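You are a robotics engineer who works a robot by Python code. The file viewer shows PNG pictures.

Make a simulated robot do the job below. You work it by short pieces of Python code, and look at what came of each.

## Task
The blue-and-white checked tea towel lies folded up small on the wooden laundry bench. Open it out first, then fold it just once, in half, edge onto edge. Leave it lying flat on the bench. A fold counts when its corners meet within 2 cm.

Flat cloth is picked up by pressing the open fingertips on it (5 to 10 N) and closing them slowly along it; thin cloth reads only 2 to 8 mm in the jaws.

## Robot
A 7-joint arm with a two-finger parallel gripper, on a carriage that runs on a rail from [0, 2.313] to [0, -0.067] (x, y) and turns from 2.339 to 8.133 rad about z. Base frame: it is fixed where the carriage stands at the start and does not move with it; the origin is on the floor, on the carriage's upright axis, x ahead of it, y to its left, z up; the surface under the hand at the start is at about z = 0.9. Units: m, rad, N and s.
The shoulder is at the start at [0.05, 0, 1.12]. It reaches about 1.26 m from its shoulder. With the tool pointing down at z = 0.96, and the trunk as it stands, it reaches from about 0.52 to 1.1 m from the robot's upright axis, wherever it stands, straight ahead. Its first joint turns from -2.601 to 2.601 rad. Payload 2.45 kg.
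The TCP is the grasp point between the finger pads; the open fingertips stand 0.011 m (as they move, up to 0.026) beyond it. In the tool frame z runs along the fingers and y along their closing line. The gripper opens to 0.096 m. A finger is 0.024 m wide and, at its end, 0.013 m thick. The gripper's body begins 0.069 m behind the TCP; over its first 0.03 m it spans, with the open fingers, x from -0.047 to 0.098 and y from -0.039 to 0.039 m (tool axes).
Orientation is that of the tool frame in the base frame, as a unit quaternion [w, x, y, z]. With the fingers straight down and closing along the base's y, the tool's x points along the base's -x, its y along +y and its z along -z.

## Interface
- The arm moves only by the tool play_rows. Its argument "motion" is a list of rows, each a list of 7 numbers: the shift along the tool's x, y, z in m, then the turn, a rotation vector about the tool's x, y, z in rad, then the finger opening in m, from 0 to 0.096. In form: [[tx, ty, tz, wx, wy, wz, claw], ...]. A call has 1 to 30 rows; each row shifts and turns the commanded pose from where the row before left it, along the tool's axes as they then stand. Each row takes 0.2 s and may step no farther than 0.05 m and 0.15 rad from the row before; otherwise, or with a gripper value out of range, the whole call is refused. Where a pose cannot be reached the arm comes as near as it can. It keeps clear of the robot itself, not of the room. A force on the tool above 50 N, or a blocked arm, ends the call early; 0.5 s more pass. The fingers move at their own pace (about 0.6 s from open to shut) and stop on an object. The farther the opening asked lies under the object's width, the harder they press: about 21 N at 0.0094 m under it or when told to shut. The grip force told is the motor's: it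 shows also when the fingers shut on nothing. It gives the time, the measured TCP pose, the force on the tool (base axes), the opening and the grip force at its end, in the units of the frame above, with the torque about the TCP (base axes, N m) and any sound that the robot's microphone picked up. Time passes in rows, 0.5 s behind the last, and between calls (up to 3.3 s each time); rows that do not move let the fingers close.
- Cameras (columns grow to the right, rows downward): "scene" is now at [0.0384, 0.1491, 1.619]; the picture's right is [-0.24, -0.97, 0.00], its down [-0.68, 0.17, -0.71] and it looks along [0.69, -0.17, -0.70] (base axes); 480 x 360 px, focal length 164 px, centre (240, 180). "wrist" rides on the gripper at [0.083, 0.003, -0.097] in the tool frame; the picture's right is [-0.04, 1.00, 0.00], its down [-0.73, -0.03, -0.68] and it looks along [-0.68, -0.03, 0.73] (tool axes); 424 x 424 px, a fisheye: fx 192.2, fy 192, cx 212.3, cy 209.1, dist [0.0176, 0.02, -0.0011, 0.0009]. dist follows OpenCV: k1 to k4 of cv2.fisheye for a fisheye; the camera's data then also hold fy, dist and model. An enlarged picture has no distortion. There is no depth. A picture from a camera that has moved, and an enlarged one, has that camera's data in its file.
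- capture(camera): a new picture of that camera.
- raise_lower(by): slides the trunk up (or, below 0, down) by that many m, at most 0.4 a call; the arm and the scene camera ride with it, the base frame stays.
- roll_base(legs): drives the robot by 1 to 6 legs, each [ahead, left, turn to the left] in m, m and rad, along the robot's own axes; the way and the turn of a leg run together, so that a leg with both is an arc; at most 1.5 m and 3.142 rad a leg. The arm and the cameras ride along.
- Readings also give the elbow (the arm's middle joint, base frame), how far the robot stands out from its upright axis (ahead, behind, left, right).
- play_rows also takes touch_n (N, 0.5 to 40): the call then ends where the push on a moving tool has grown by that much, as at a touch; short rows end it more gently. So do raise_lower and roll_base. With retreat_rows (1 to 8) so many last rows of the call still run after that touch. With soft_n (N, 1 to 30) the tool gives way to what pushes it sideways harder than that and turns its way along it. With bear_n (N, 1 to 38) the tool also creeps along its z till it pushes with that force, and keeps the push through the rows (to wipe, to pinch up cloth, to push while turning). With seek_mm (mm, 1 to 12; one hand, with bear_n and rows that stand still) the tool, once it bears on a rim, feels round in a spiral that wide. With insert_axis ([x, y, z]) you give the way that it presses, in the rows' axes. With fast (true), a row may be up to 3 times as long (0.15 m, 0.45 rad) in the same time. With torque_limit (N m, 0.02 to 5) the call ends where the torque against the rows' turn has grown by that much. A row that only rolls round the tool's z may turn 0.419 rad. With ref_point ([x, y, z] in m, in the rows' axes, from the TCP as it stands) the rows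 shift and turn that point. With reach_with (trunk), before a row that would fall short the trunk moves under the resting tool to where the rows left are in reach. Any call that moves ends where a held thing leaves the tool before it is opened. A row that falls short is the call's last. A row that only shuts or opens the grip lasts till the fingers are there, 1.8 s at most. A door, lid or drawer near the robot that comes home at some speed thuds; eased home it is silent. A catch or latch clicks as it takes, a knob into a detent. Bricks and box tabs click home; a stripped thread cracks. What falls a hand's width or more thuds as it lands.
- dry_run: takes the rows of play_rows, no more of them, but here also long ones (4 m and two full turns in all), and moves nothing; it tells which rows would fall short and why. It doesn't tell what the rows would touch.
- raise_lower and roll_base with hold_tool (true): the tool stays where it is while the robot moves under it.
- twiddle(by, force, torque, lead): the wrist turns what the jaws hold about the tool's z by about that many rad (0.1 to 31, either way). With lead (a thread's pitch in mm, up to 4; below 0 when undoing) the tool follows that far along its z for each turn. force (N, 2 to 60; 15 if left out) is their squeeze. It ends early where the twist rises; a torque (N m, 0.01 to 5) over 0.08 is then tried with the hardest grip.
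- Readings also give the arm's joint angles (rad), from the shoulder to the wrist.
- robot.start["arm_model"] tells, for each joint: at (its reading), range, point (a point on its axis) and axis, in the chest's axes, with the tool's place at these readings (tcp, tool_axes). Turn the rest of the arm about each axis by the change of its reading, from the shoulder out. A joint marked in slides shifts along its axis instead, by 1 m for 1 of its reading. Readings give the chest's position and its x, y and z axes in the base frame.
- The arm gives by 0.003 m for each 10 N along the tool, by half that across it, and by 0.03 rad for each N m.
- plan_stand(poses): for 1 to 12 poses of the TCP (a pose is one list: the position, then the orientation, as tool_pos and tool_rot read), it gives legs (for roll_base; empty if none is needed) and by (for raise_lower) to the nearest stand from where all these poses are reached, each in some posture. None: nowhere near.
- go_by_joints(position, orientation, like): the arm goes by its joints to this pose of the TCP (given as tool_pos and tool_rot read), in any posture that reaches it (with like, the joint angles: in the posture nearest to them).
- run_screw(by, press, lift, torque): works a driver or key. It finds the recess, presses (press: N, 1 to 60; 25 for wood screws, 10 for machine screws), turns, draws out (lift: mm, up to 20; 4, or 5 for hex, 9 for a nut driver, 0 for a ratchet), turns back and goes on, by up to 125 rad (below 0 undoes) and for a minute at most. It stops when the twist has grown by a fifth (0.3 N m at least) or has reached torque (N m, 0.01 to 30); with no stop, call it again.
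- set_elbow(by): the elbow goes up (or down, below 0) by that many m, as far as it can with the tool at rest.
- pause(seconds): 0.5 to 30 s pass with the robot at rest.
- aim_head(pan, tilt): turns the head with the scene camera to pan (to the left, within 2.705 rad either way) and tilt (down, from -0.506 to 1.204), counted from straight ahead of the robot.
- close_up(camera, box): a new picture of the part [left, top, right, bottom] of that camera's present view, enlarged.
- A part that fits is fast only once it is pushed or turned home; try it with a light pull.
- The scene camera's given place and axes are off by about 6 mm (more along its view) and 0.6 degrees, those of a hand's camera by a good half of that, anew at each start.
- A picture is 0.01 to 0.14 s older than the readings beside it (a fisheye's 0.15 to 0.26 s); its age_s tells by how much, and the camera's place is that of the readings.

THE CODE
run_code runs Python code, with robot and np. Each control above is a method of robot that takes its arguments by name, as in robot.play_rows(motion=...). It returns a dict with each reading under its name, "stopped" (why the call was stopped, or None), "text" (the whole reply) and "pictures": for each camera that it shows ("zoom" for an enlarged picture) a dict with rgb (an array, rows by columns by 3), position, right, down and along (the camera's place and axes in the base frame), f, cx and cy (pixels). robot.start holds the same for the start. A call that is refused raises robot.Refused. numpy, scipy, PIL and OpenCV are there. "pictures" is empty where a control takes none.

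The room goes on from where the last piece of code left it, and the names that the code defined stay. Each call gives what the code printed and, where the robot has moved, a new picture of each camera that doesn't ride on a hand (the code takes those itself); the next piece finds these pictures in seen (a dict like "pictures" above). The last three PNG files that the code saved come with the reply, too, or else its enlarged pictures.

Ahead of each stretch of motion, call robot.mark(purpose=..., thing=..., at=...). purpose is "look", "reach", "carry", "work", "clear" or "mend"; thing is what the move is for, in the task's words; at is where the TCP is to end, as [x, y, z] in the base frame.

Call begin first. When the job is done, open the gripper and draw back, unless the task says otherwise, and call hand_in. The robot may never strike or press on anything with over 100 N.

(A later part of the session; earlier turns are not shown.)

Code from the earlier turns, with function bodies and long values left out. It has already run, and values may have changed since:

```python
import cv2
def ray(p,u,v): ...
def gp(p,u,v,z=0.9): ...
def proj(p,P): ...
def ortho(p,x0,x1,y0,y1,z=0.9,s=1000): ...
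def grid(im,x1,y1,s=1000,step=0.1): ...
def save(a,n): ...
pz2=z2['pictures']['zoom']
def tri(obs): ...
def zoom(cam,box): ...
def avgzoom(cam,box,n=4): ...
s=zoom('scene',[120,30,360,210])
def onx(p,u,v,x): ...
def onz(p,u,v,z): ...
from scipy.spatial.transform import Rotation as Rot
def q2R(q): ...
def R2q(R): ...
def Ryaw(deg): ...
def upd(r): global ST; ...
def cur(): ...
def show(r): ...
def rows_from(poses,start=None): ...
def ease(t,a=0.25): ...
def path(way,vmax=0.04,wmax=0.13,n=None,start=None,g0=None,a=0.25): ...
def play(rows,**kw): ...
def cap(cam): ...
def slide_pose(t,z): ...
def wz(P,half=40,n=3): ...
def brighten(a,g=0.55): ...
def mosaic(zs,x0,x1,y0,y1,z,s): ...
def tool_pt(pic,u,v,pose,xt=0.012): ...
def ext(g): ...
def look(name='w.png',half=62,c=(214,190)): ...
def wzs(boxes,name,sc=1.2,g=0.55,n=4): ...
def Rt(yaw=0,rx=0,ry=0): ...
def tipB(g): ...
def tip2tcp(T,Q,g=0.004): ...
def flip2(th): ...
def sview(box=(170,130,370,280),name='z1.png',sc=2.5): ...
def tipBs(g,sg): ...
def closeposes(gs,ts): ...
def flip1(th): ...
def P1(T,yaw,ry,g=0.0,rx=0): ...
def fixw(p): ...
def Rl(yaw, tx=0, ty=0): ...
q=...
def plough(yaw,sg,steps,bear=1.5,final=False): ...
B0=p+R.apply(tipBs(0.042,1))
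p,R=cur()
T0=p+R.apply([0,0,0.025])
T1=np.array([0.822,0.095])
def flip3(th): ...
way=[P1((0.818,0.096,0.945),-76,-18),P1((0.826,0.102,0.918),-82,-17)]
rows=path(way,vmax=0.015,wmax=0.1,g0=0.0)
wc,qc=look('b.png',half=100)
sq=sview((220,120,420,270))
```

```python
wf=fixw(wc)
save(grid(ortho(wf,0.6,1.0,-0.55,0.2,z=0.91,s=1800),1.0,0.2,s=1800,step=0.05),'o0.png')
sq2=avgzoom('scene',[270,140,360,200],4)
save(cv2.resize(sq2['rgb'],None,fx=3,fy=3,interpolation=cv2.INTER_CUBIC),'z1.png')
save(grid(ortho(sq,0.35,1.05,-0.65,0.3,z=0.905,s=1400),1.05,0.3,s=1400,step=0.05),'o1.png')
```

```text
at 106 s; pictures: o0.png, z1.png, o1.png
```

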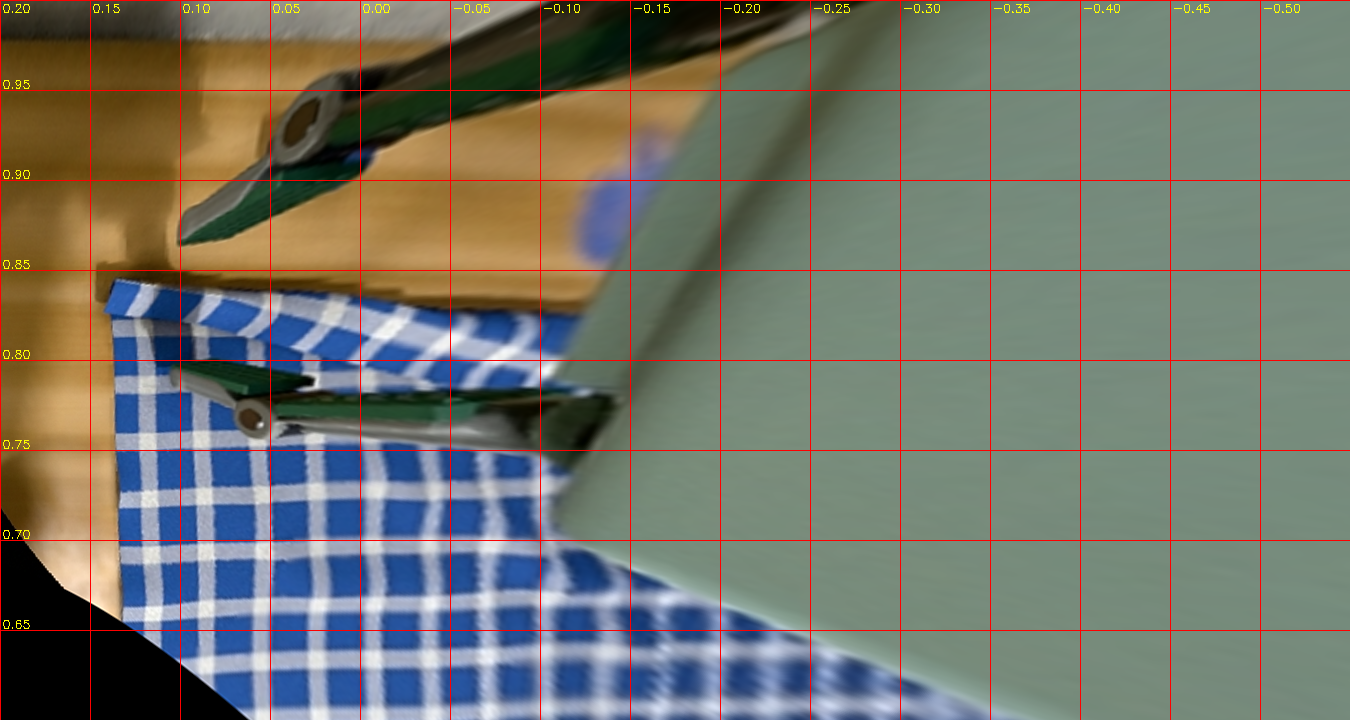

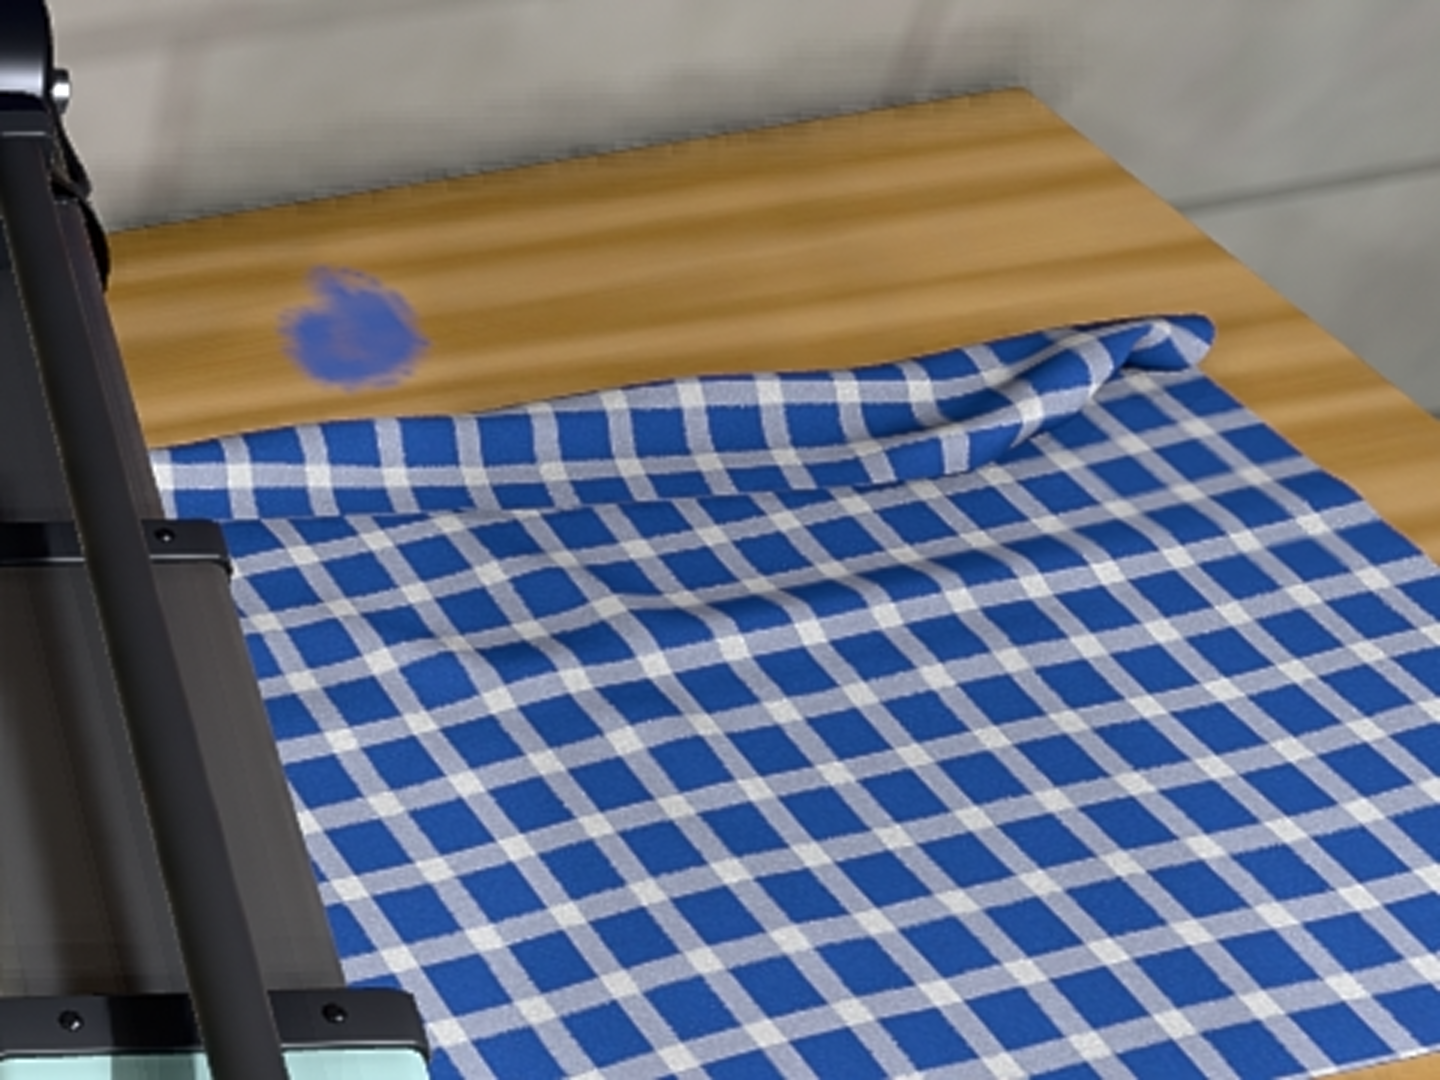

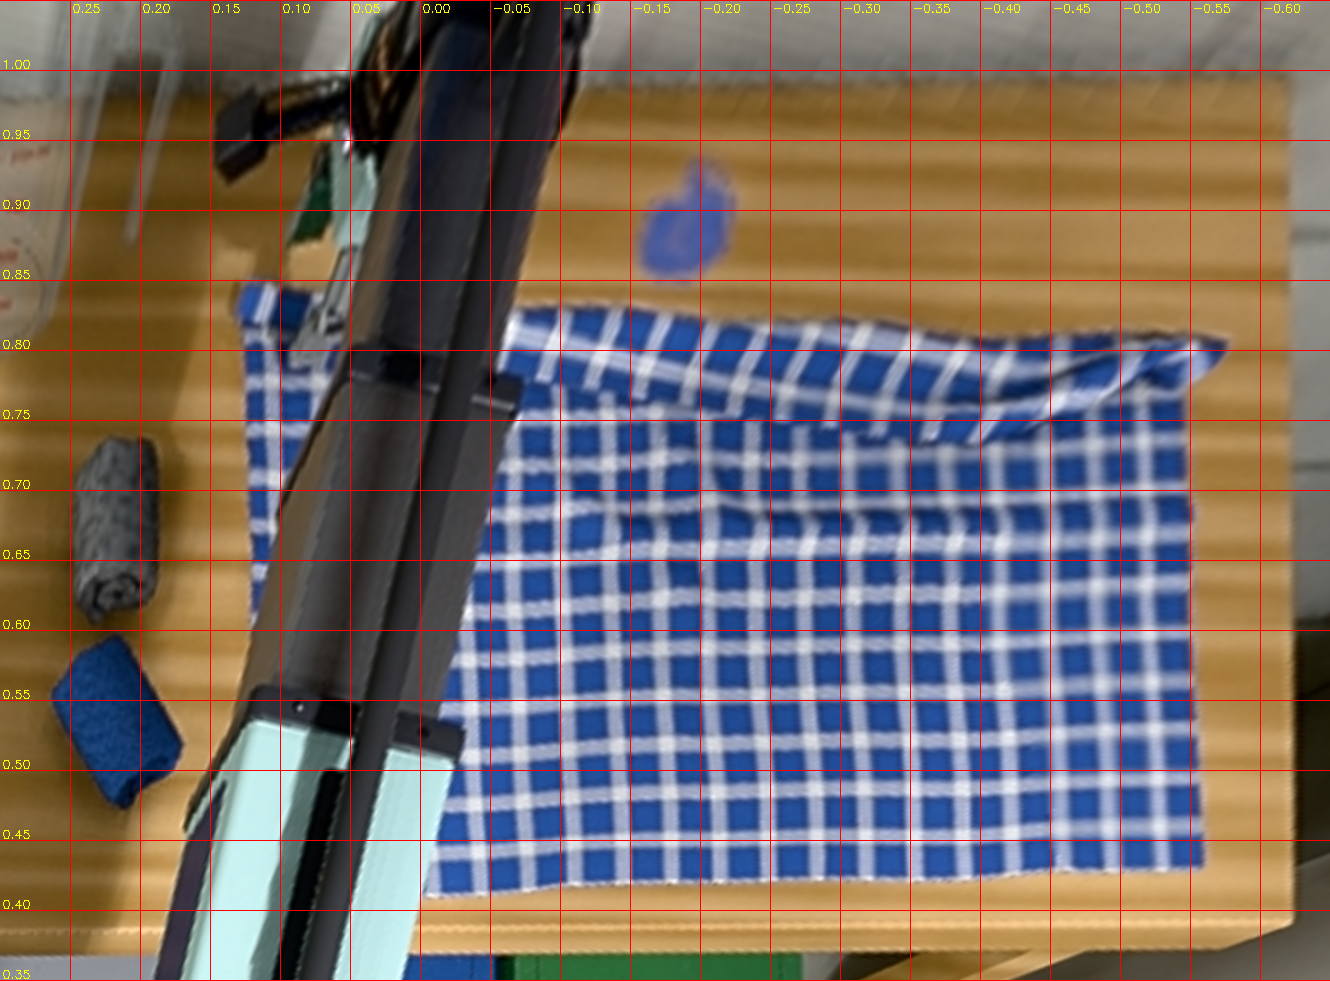

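```python
def PA(T,yaw,ry,rx,g):
    Q=Rt(yaw,rx,ry);return (np.asarray(T)-Q.apply([0,-g/2-0.003,ext(g)]),Q,g)
p,R=cur();print('A tip',p+R.apply([0,-0.0305,ext(0.055)]))
way=[PA((0.83,0.098,0.910),-86,-24,-3,0.055),PA((0.858,0.06,0.910),-88,-29,-8,0.055),PA((0.864,-0.02,0.910),-88,-30,-14,0.055),PA((0.866,-0.14,0.910),-88,-30,-15,0.055)]
for P,Q,g in way: print((P-Q.apply([0,0,0.217])).round(3),'B',(P+Q.apply([0,0.035,0.024])).round(3),'cam',(P+Q.apply([0.098,0,-0.097])).round(3))
rows=path(way,vmax=0.018,wmax=0.08)
print(len(rows),robot.dry_run(motion=rows)['text'])
robot.mark(purpose='work',thing='tea towel (smooth the back edge flat)',at=[0.88,-0.46,0.945])
r=play(rows)
wc,qc=look('b.png',half=100);sq=sview((220,120,420,270))
```

```text
A tip [0.79590848 0.0965315  0.91338955]
[0.76  0.112 1.142] B [0.89  0.104 0.936] cam [0.802 0.204 1.025]
[0.768 0.092 1.133] B [0.915 0.067 0.941] cam [0.823 0.175 1.014]
[0.77  0.035 1.127] B [ 0.921 -0.01   0.941] cam [0.827 0.105 1.001]
[ 0.772 -0.081  1.126] B [ 0.923 -0.129  0.941] cam [ 0.829 -0.014  0.999]
21 every row is in reach
{'stopped': None, 'time': 110.0, 'tool_pos': [0.88, -0.1286, 0.9436], 'tool_rot': [0.272, 0.641, 0.712, 0.09], 'force': [-0.3, -0.7, 0.0], 'ft_torque': [0.03, -0.04, -0.01], 'finger_gap': 0.0549, 'grip_force': 0.0, 'joint angles': [0.443, 1.576, 0.171, 0.168, 0.016, -0.997, 1.021]}
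at 110 s; pictures: scene, b.png, z1.png
```

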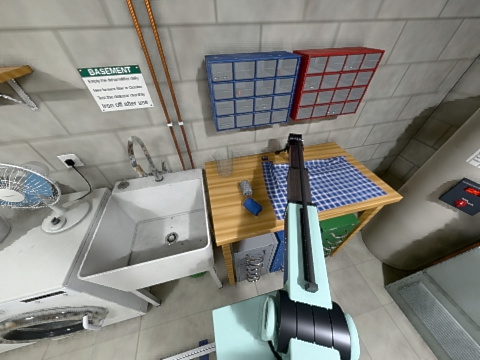

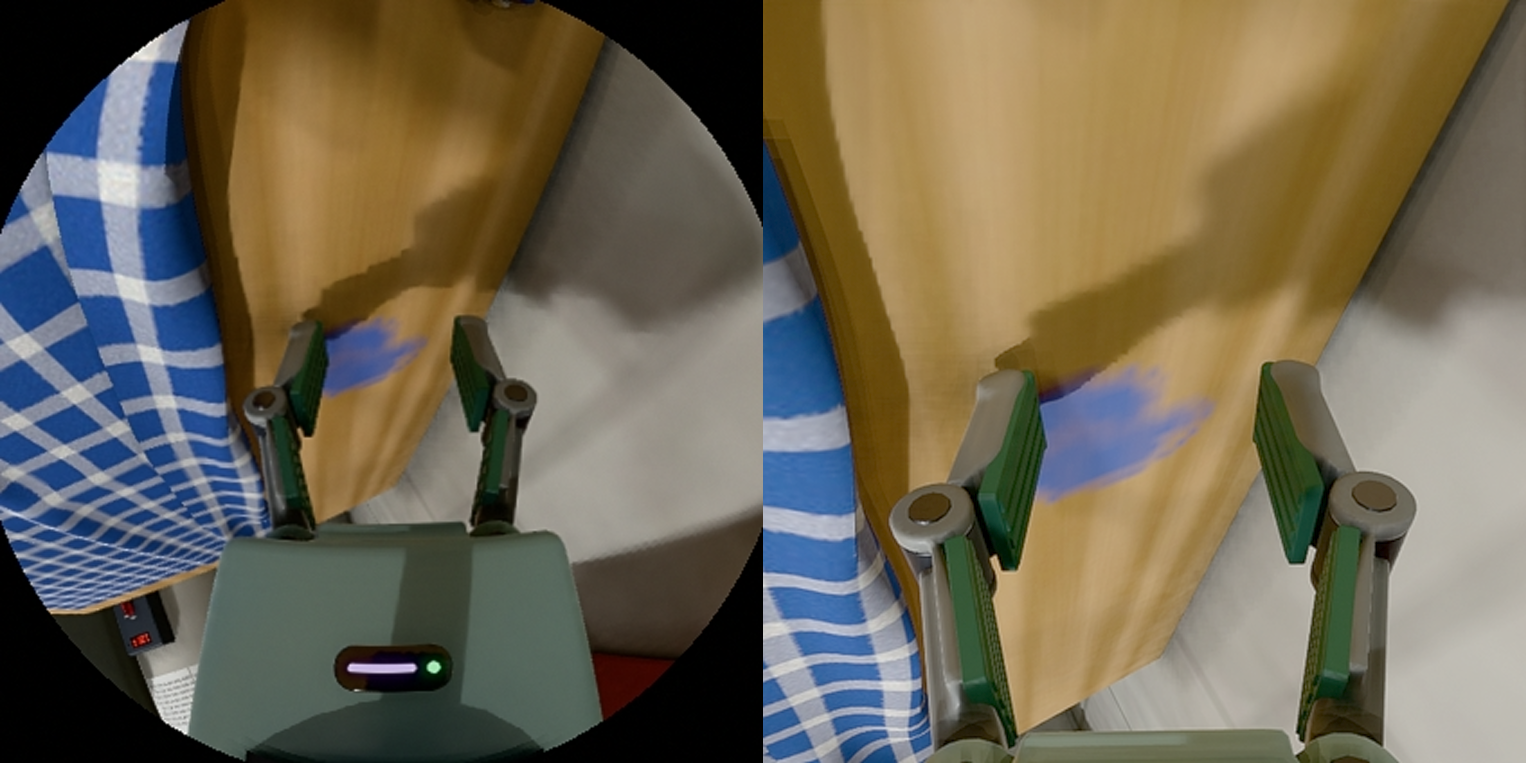

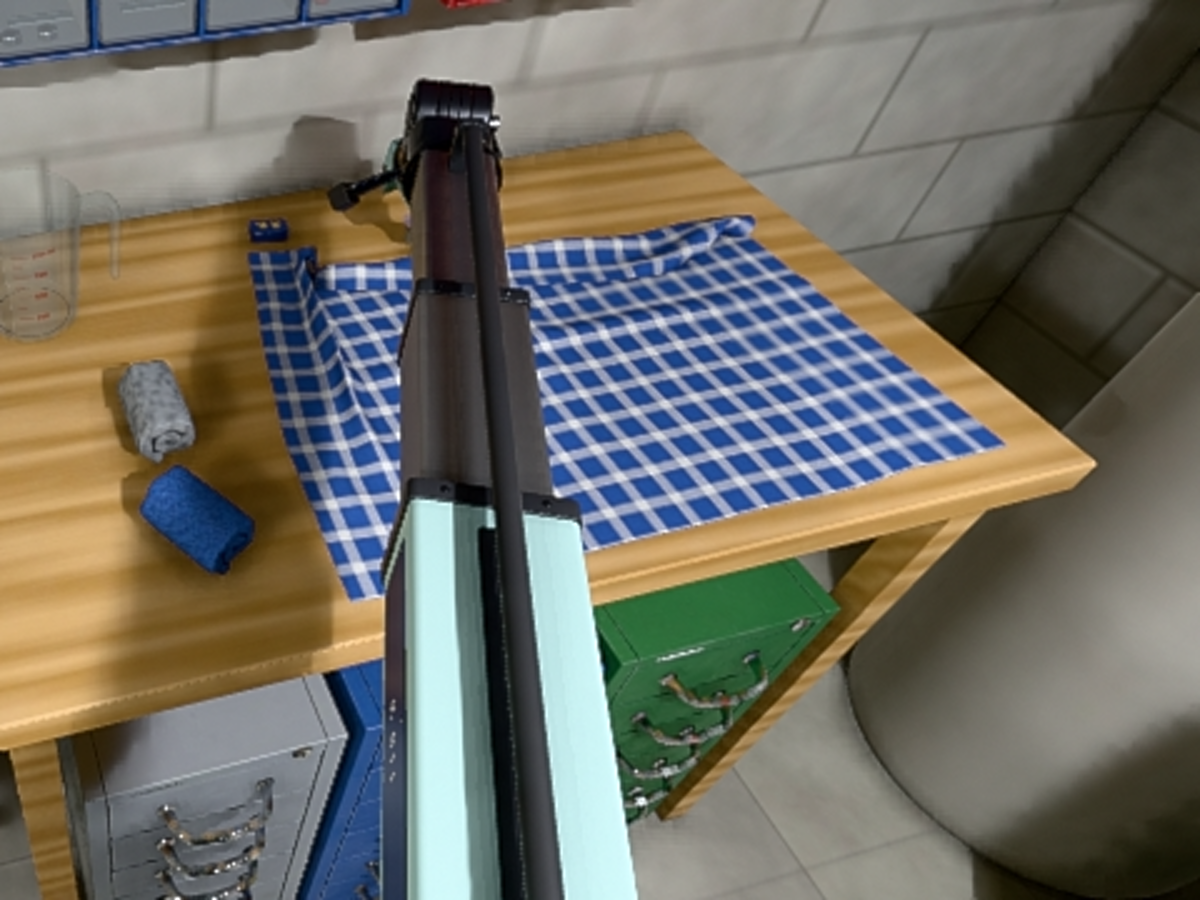

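```python
robot.mark(purpose='mend',thing='curled back edge of the tea towel',at=[0.71,-0.31,0.93])
p,R=cur()
way=[((0.86,-0.135,0.985),Rt(-92,-12,-30),0.06),((0.76,-0.22,1.02),Rt(-135,-4,-16),0.075),((0.70,-0.30,0.99),Rt(-179,0,-5),0.085)]
for P,Q,g in way: print((P-Q.apply([0,0,0.217])).round(3))
rows=path(way,vmax=0.035,wmax=0.145,a=0.2)
print(len(rows),robot.dry_run(motion=rows)['text'])
r=play(rows)
wc,qc=look('b.png',half=100);sq=sview((220,120,420,270))
save(grid(ortho(fixw(wc),0.38,0.95,-0.62,0.2,z=0.903,s=1500),0.95,0.2,s=1500,step=0.05),'o0.png')
```

```text
[ 0.752 -0.096  1.169]
[ 0.7   -0.205  1.228]
[ 0.681 -0.3    1.206]
16 every row is in reach
{'stopped': None, 'time': 113.6, 'tool_pos': [0.7015, -0.3013, 0.9887], 'tool_rot': [0.002, 0.999, 0.008, 0.041], 'force': [0.4, 0.3, 0.1], 'ft_torque': [0.01, 0.02, 0.01], 'finger_gap': 0.0841, 'grip_force': 0.1, 'joint angles': [0.726, 1.67, 0.195, 0.192, 0.052, -1.604, 2.403]}
at 114 s; pictures: scene, b.png, z1.png, o0.png
```

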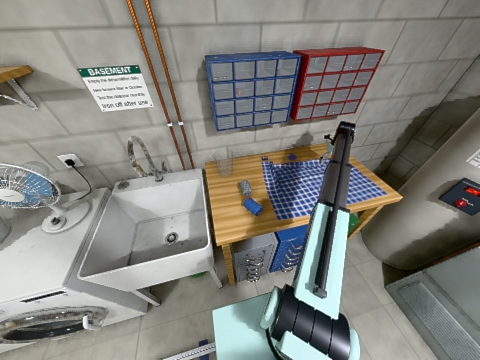

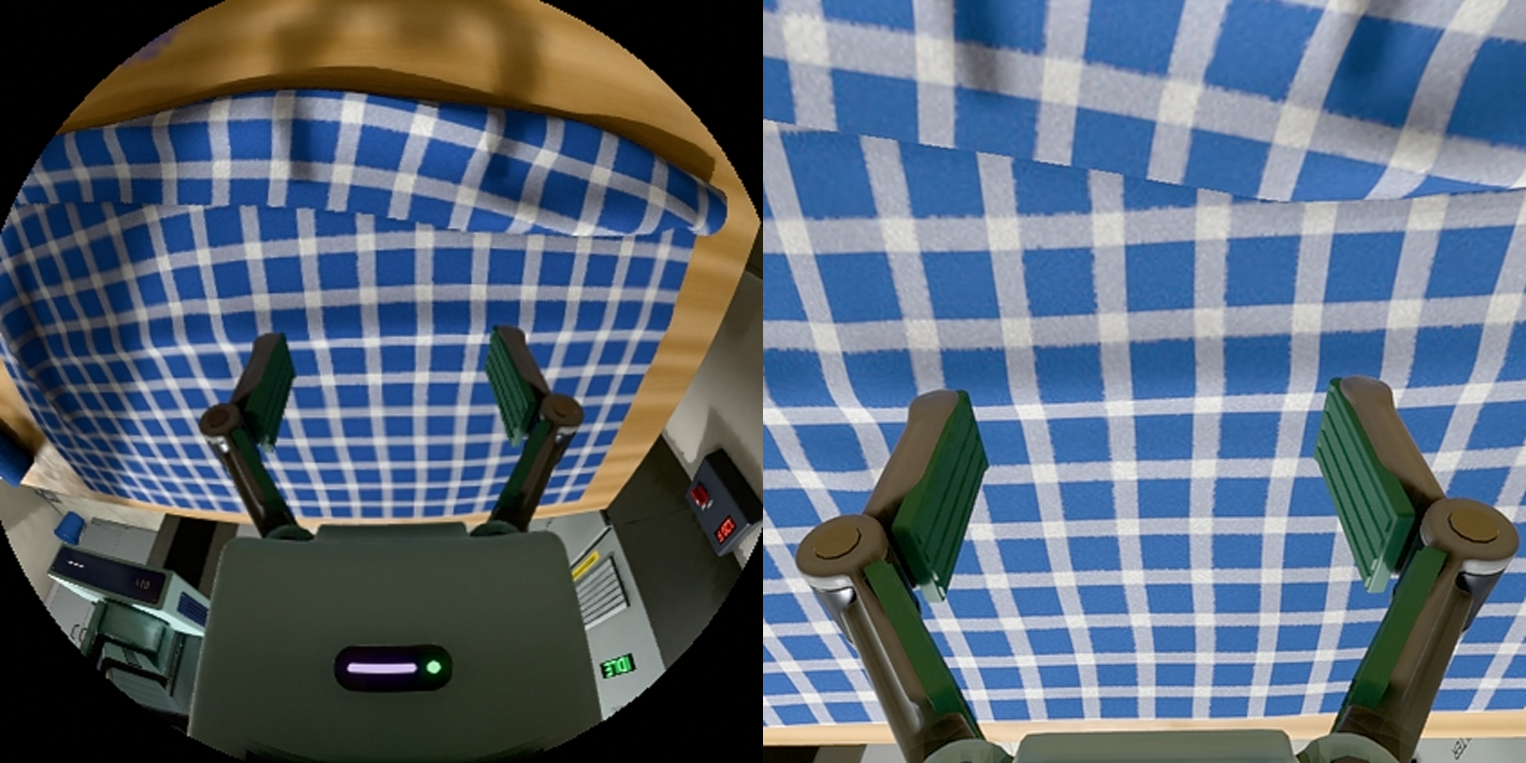

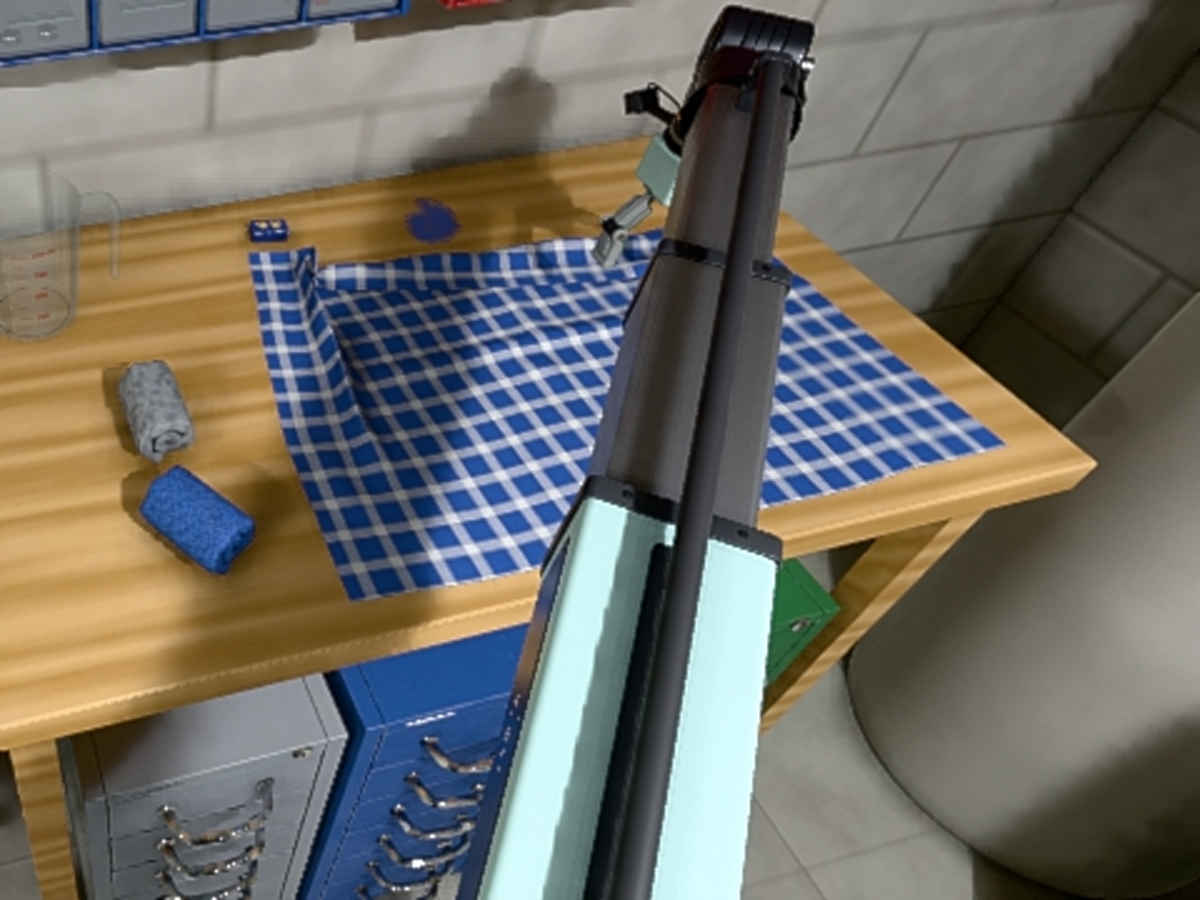

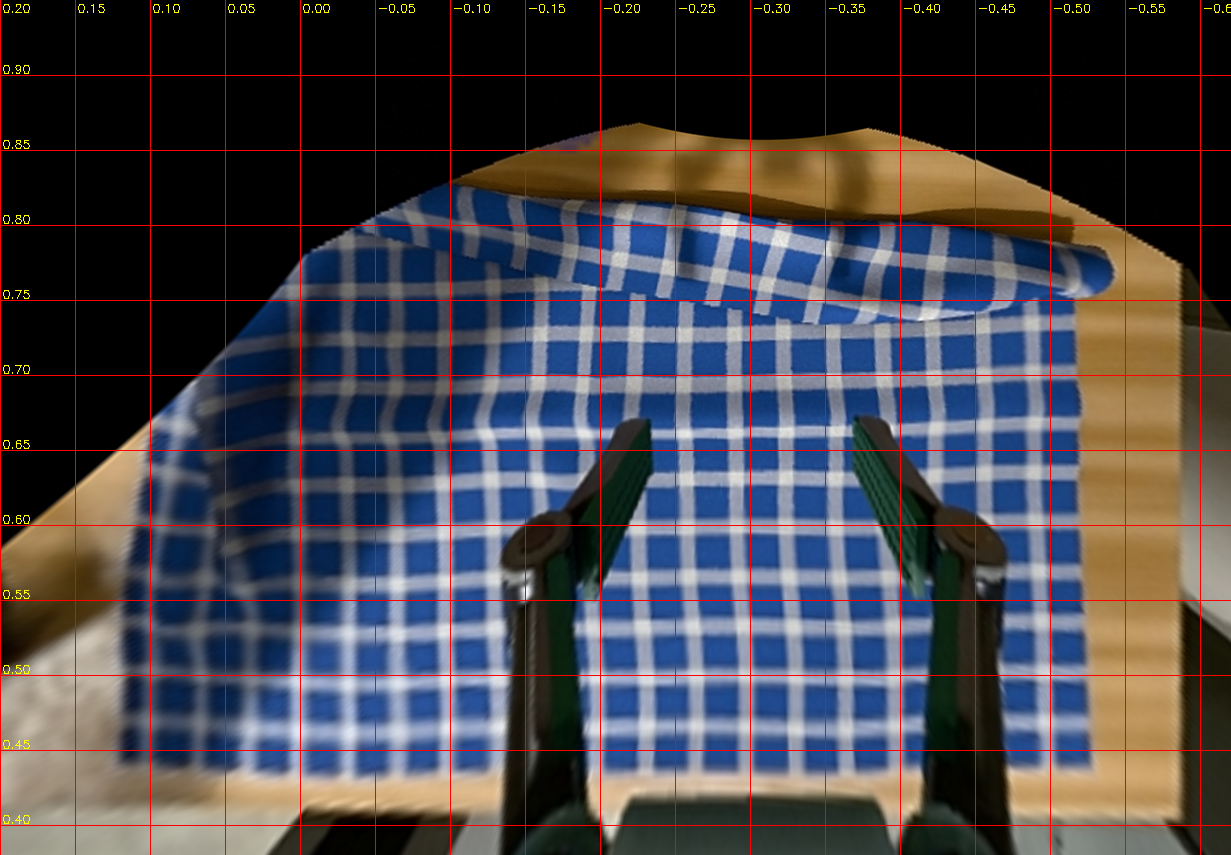

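```python
def PS(x,y,ry,dz=0,g=0.085,yaw=-180):
    Q=Rt(yaw,0,ry);T=np.array([x,y,0.9035+0.008*np.sin(np.radians(abs(ry)))+dz])
    return (T-Q.apply([0,0,ext(g)]),Q,g)
robot.mark(purpose='mend',thing='curled back edge of the tea towel',at=[0.878,-0.35,0.925])
way=[PS(0.708,-0.345,-5,0.02),PS(0.716,-0.35,-5,0.001),PS(0.74,-0.35,-7),PS(0.80,-0.35,-16)]
rows=path(way,vmax=0.016,wmax=0.08)
print(len(rows),robot.dry_run(motion=rows)['text'])
r=play(rows)
wc,qc=look('b.png',half=100);sq=sview((220,120,420,270))
```

```text
14 every row is in reach
{'stopped': None, 'time': 116.9, 'tool_pos': [0.7969, -0.3501, 0.9236], 'tool_rot': [0.0, 0.99, 0.0, 0.139], 'force': [0.3, 0.2, -0.2], 'ft_torque': [0.0, 0.03, 0.01], 'finger_gap': 0.0841, 'grip_force': 0.0, 'joint angles': [0.73, 1.583, 0.23, 0.227, 0.19, -1.374, 2.396]}
at 117 s; pictures: scene, b.png, z1.png
```

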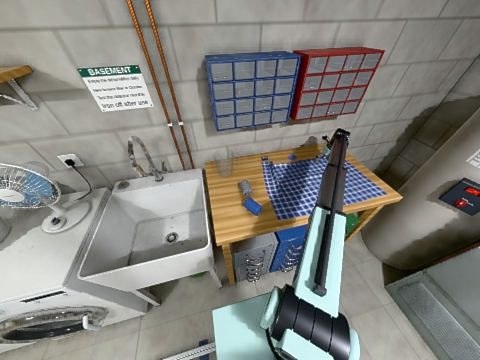

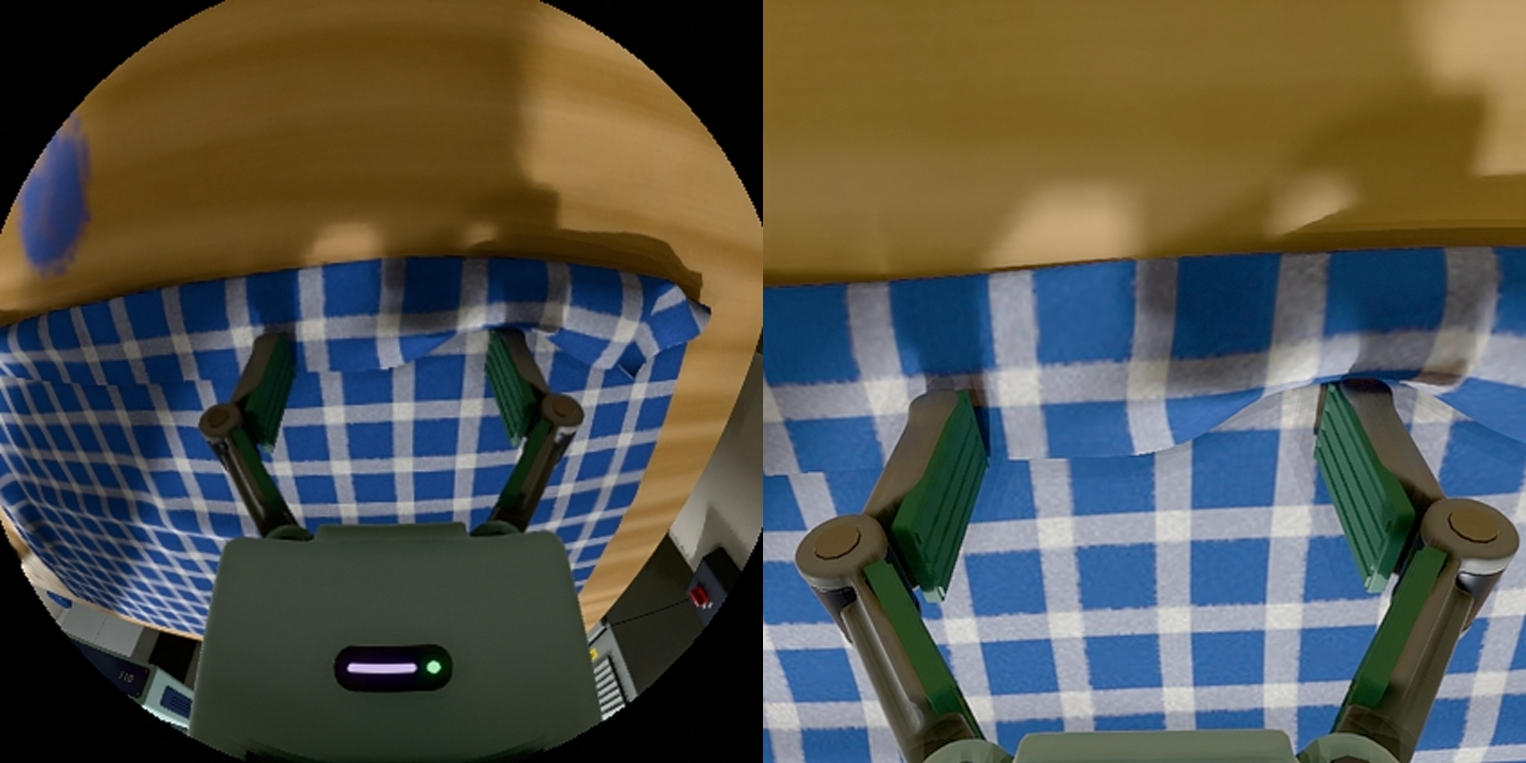

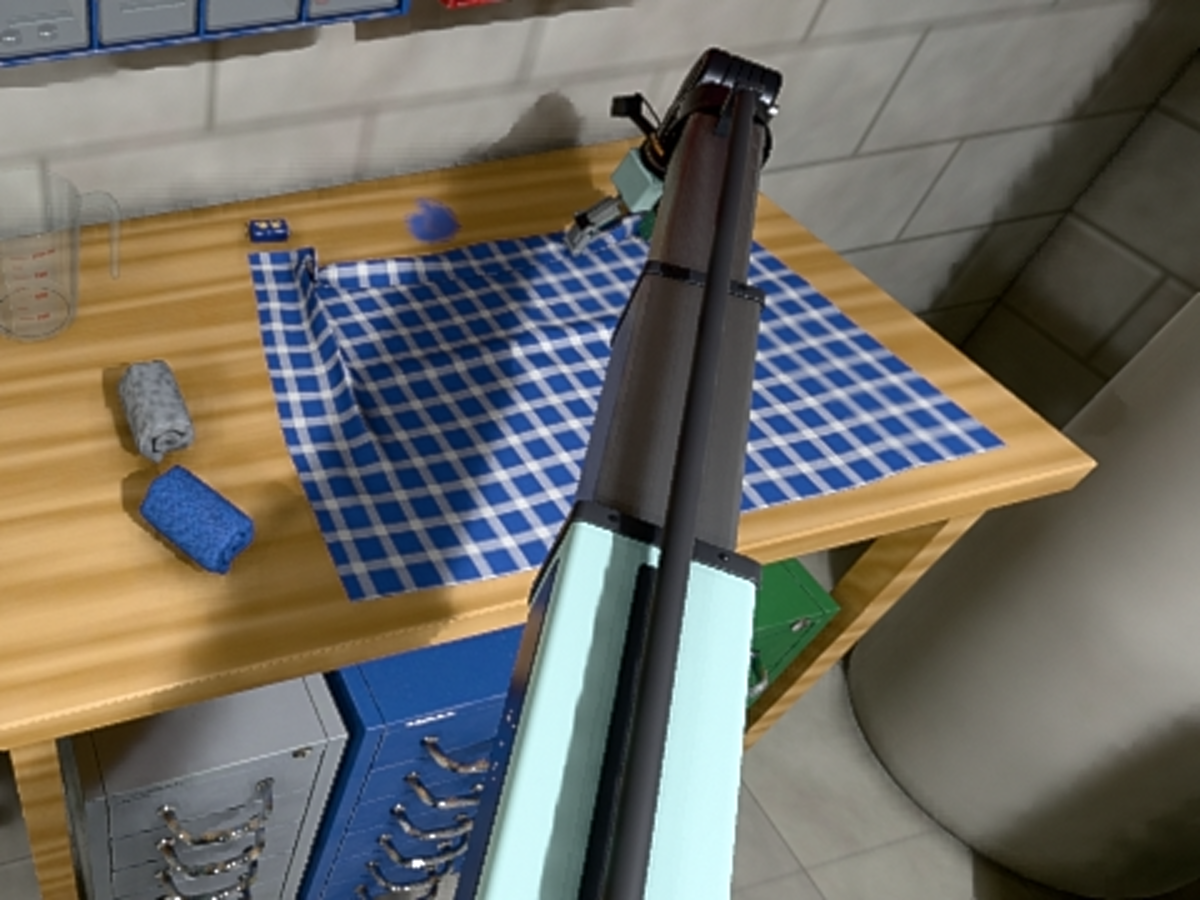

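```python
way=[PS(0.85,-0.35,-25,-0.001),PS(0.905,-0.35,-34,-0.002)]
for P,Q,g in way: print((P-Q.apply([0,0,0.217])).round(3),'cam',(P+Q.apply([0.098,0,-0.097])).round(3))
rows=path(way,vmax=0.016,wmax=0.08)
print(len(rows),robot.dry_run(motion=rows)['text'])
r=play(rows)
wc,qc=look('b.png',half=100);sq=sview((220,120,420,270))
```

```text
[ 0.751 -0.35   1.117] cam [ 0.891 -0.35   1.05 ]
[ 0.775 -0.35   1.099] cam [ 0.923 -0.35   1.055]
9 every row is in reach
{'stopped': None, 'time': 119.5, 'tool_pos': [0.8942, -0.3495, 0.9205], 'tool_rot': [-0.002, 0.956, 0.0, 0.292], 'force': [-1.3, -0.4, 3.7], 'ft_torque': [0.17, 0.05, 0.06], 'finger_gap': 0.0849, 'grip_force': 2.4, 'joint angles': [0.703, 1.548, 0.244, 0.243, 0.421, -1.115, 2.335]}
at 119 s; pictures: scene, b.png, z1.png
```

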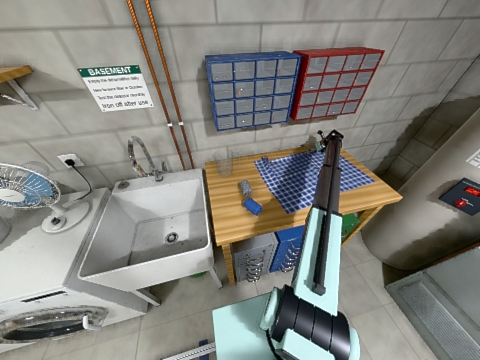

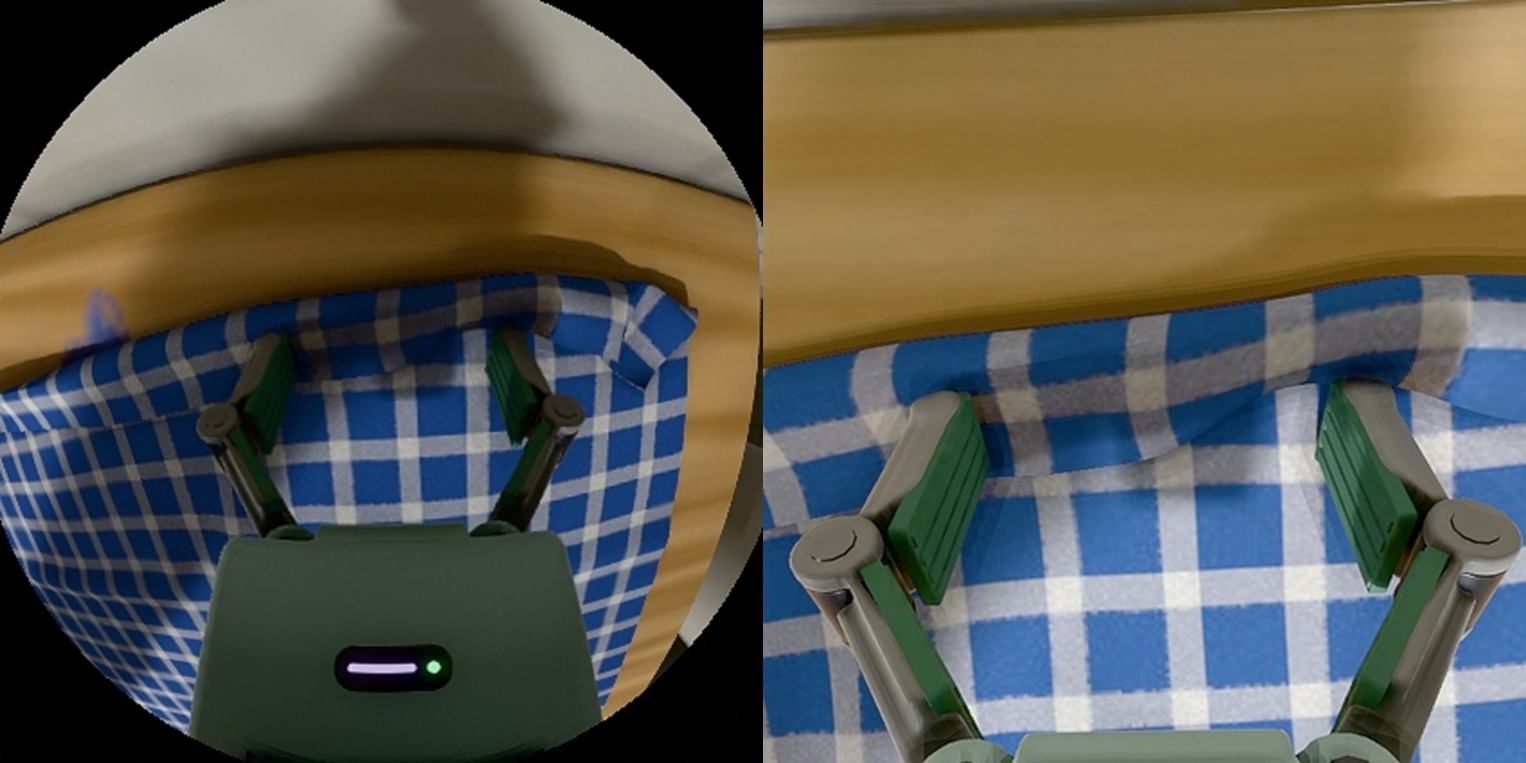

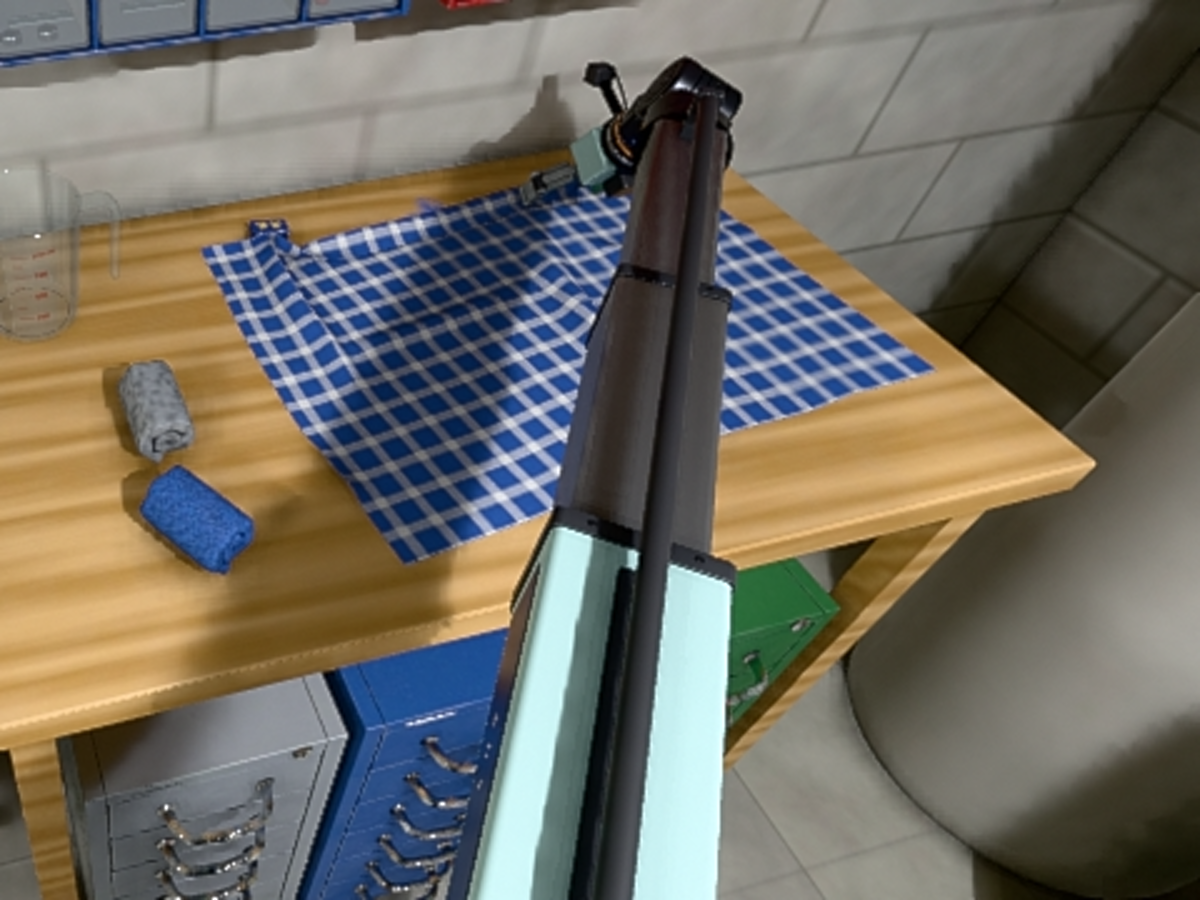

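```python
robot.mark(purpose='mend',thing='curled back edge of the tea towel',at=[0.93,-0.35,0.955])
way=[PS(0.906,-0.35,-34,0.005),PS(0.925,-0.35,-37,0.013),PS(0.945,-0.35,-41,0.026)]
for P,Q,g in way: print((P-Q.apply([0,0,0.217])).round(3),'cam',(P+Q.apply([0.098,0,-0.097])).round(3))
rows=path(way,vmax=0.009,wmax=0.04)
print(len(rows),robot.dry_run(motion=rows)['text'])
r=play(rows)
wc,qc=look('b.png',half=100);sq=sview((220,120,420,270))
```

```text
[ 0.776 -0.35   1.106] cam [ 0.924 -0.35   1.062]
[ 0.785 -0.35   1.108] cam [ 0.935 -0.35   1.071]
[ 0.792 -0.35   1.111] cam [ 0.945 -0.35   1.084]
8 every row is in reach
{'stopped': None, 'time': 121.4, 'tool_pos': [0.9347, -0.3508, 0.944], 'tool_rot': [0.002, 0.937, 0.002, 0.35], 'force': [-1.0, 0.6, 0.0], 'ft_torque': [-0.01, 0.0, 0.03], 'finger_gap': 0.084, 'grip_force': 0.0, 'joint angles': [0.689, 1.559, 0.251, 0.25, 0.504, -1.028, 2.304]}
at 121 s; pictures: scene, b.png, z1.png
```

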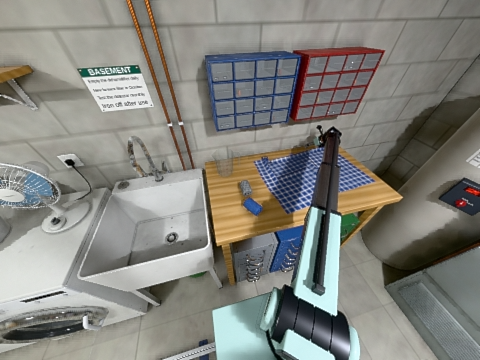

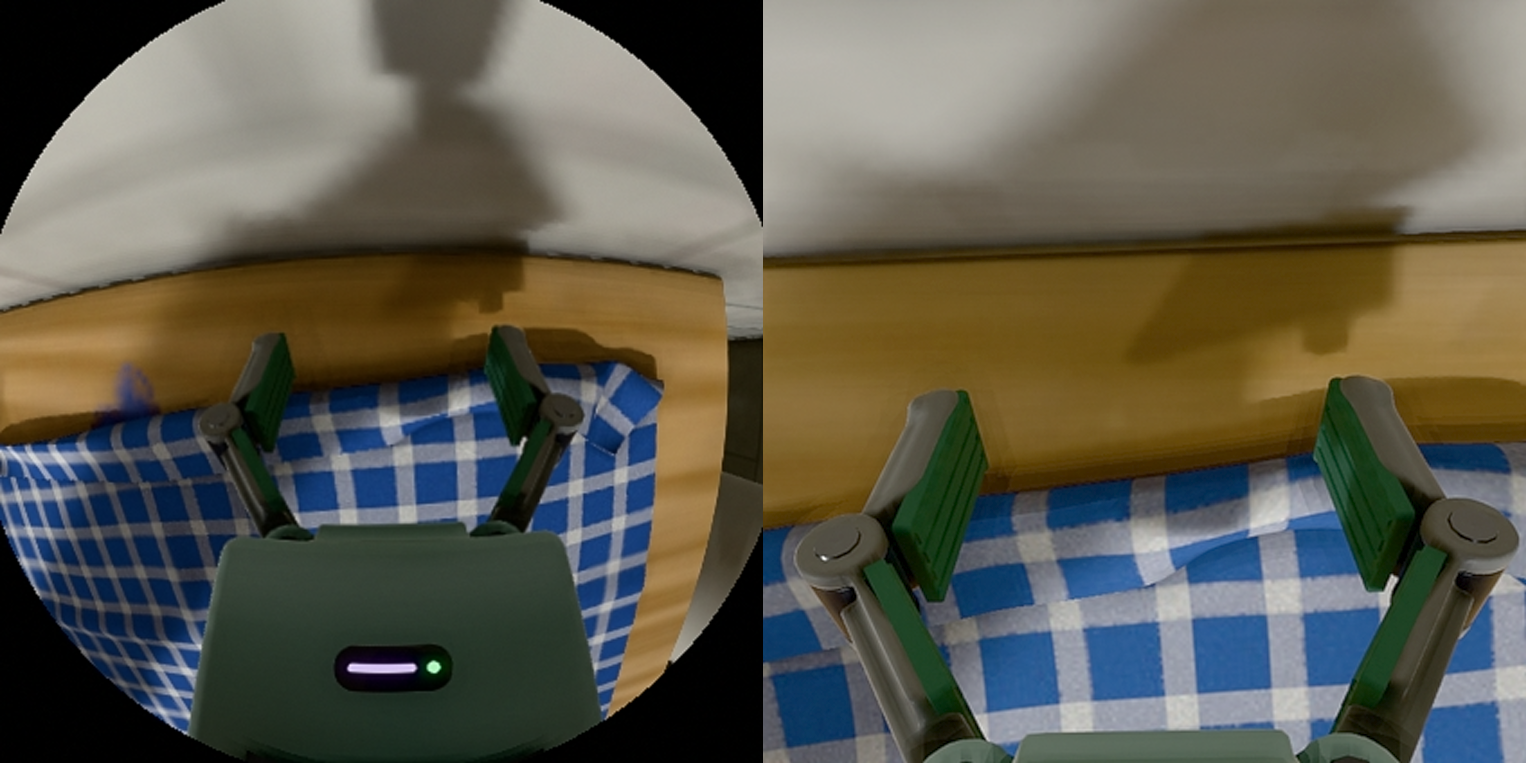

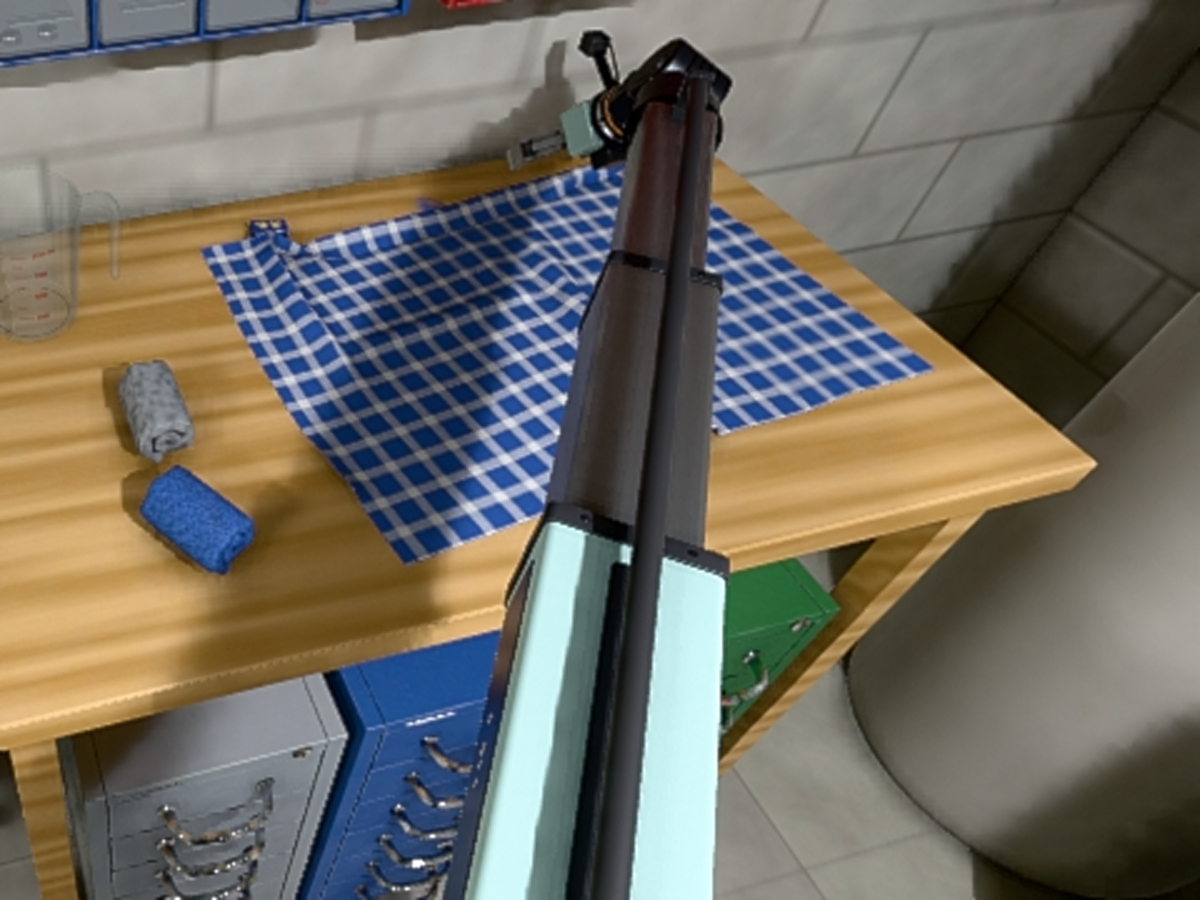

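```python
robot.mark(purpose='mend',thing='tea towel (draw it forward)',at=[0.60,-0.27,0.915])
way=[((0.90,-0.35,0.965),Rt(-178,0,-40),0.085),((0.78,-0.33,1.01),Rt(-150,0,-22),0.09),((0.66,-0.29,1.03),Rt(-100,0,-3),0.096)]
for P,Q,g in way: print((P-Q.apply([0,0,0.217])).round(3))
rows=path(way,vmax=0.035,wmax=0.14,a=0.2)
print(len(rows),robot.dry_run(motion=rows)['text'])
r=play(rows)
wc,qc=look('b.png',half=100);sq=sview((220,120,420,270))
save(grid(ortho(fixw(wc),0.38,1.0,-0.62,0.2,z=0.903,s=1500),1.0,0.2,s=1500,step=0.05),'o0.png')
```

```text
[ 0.761 -0.35   1.131]
[ 0.699 -0.33   1.211]
[ 0.649 -0.29   1.247]
15 every row is in reach
{'stopped': None, 'time': 125.0, 'tool_pos': [0.6605, -0.2874, 1.0301], 'tool_rot': [0.017, 0.766, 0.642, 0.022], 'force': [0.3, 0.7, -0.6], 'ft_torque': [-0.03, 0.02, -0.03], 'finger_gap': 0.096, 'grip_force': 0.0, 'joint angles': [0.744, 1.726, 0.182, 0.18, 0.042, -1.686, 1.012]}
at 125 s; pictures: scene, b.png, z1.png, o0.png
```

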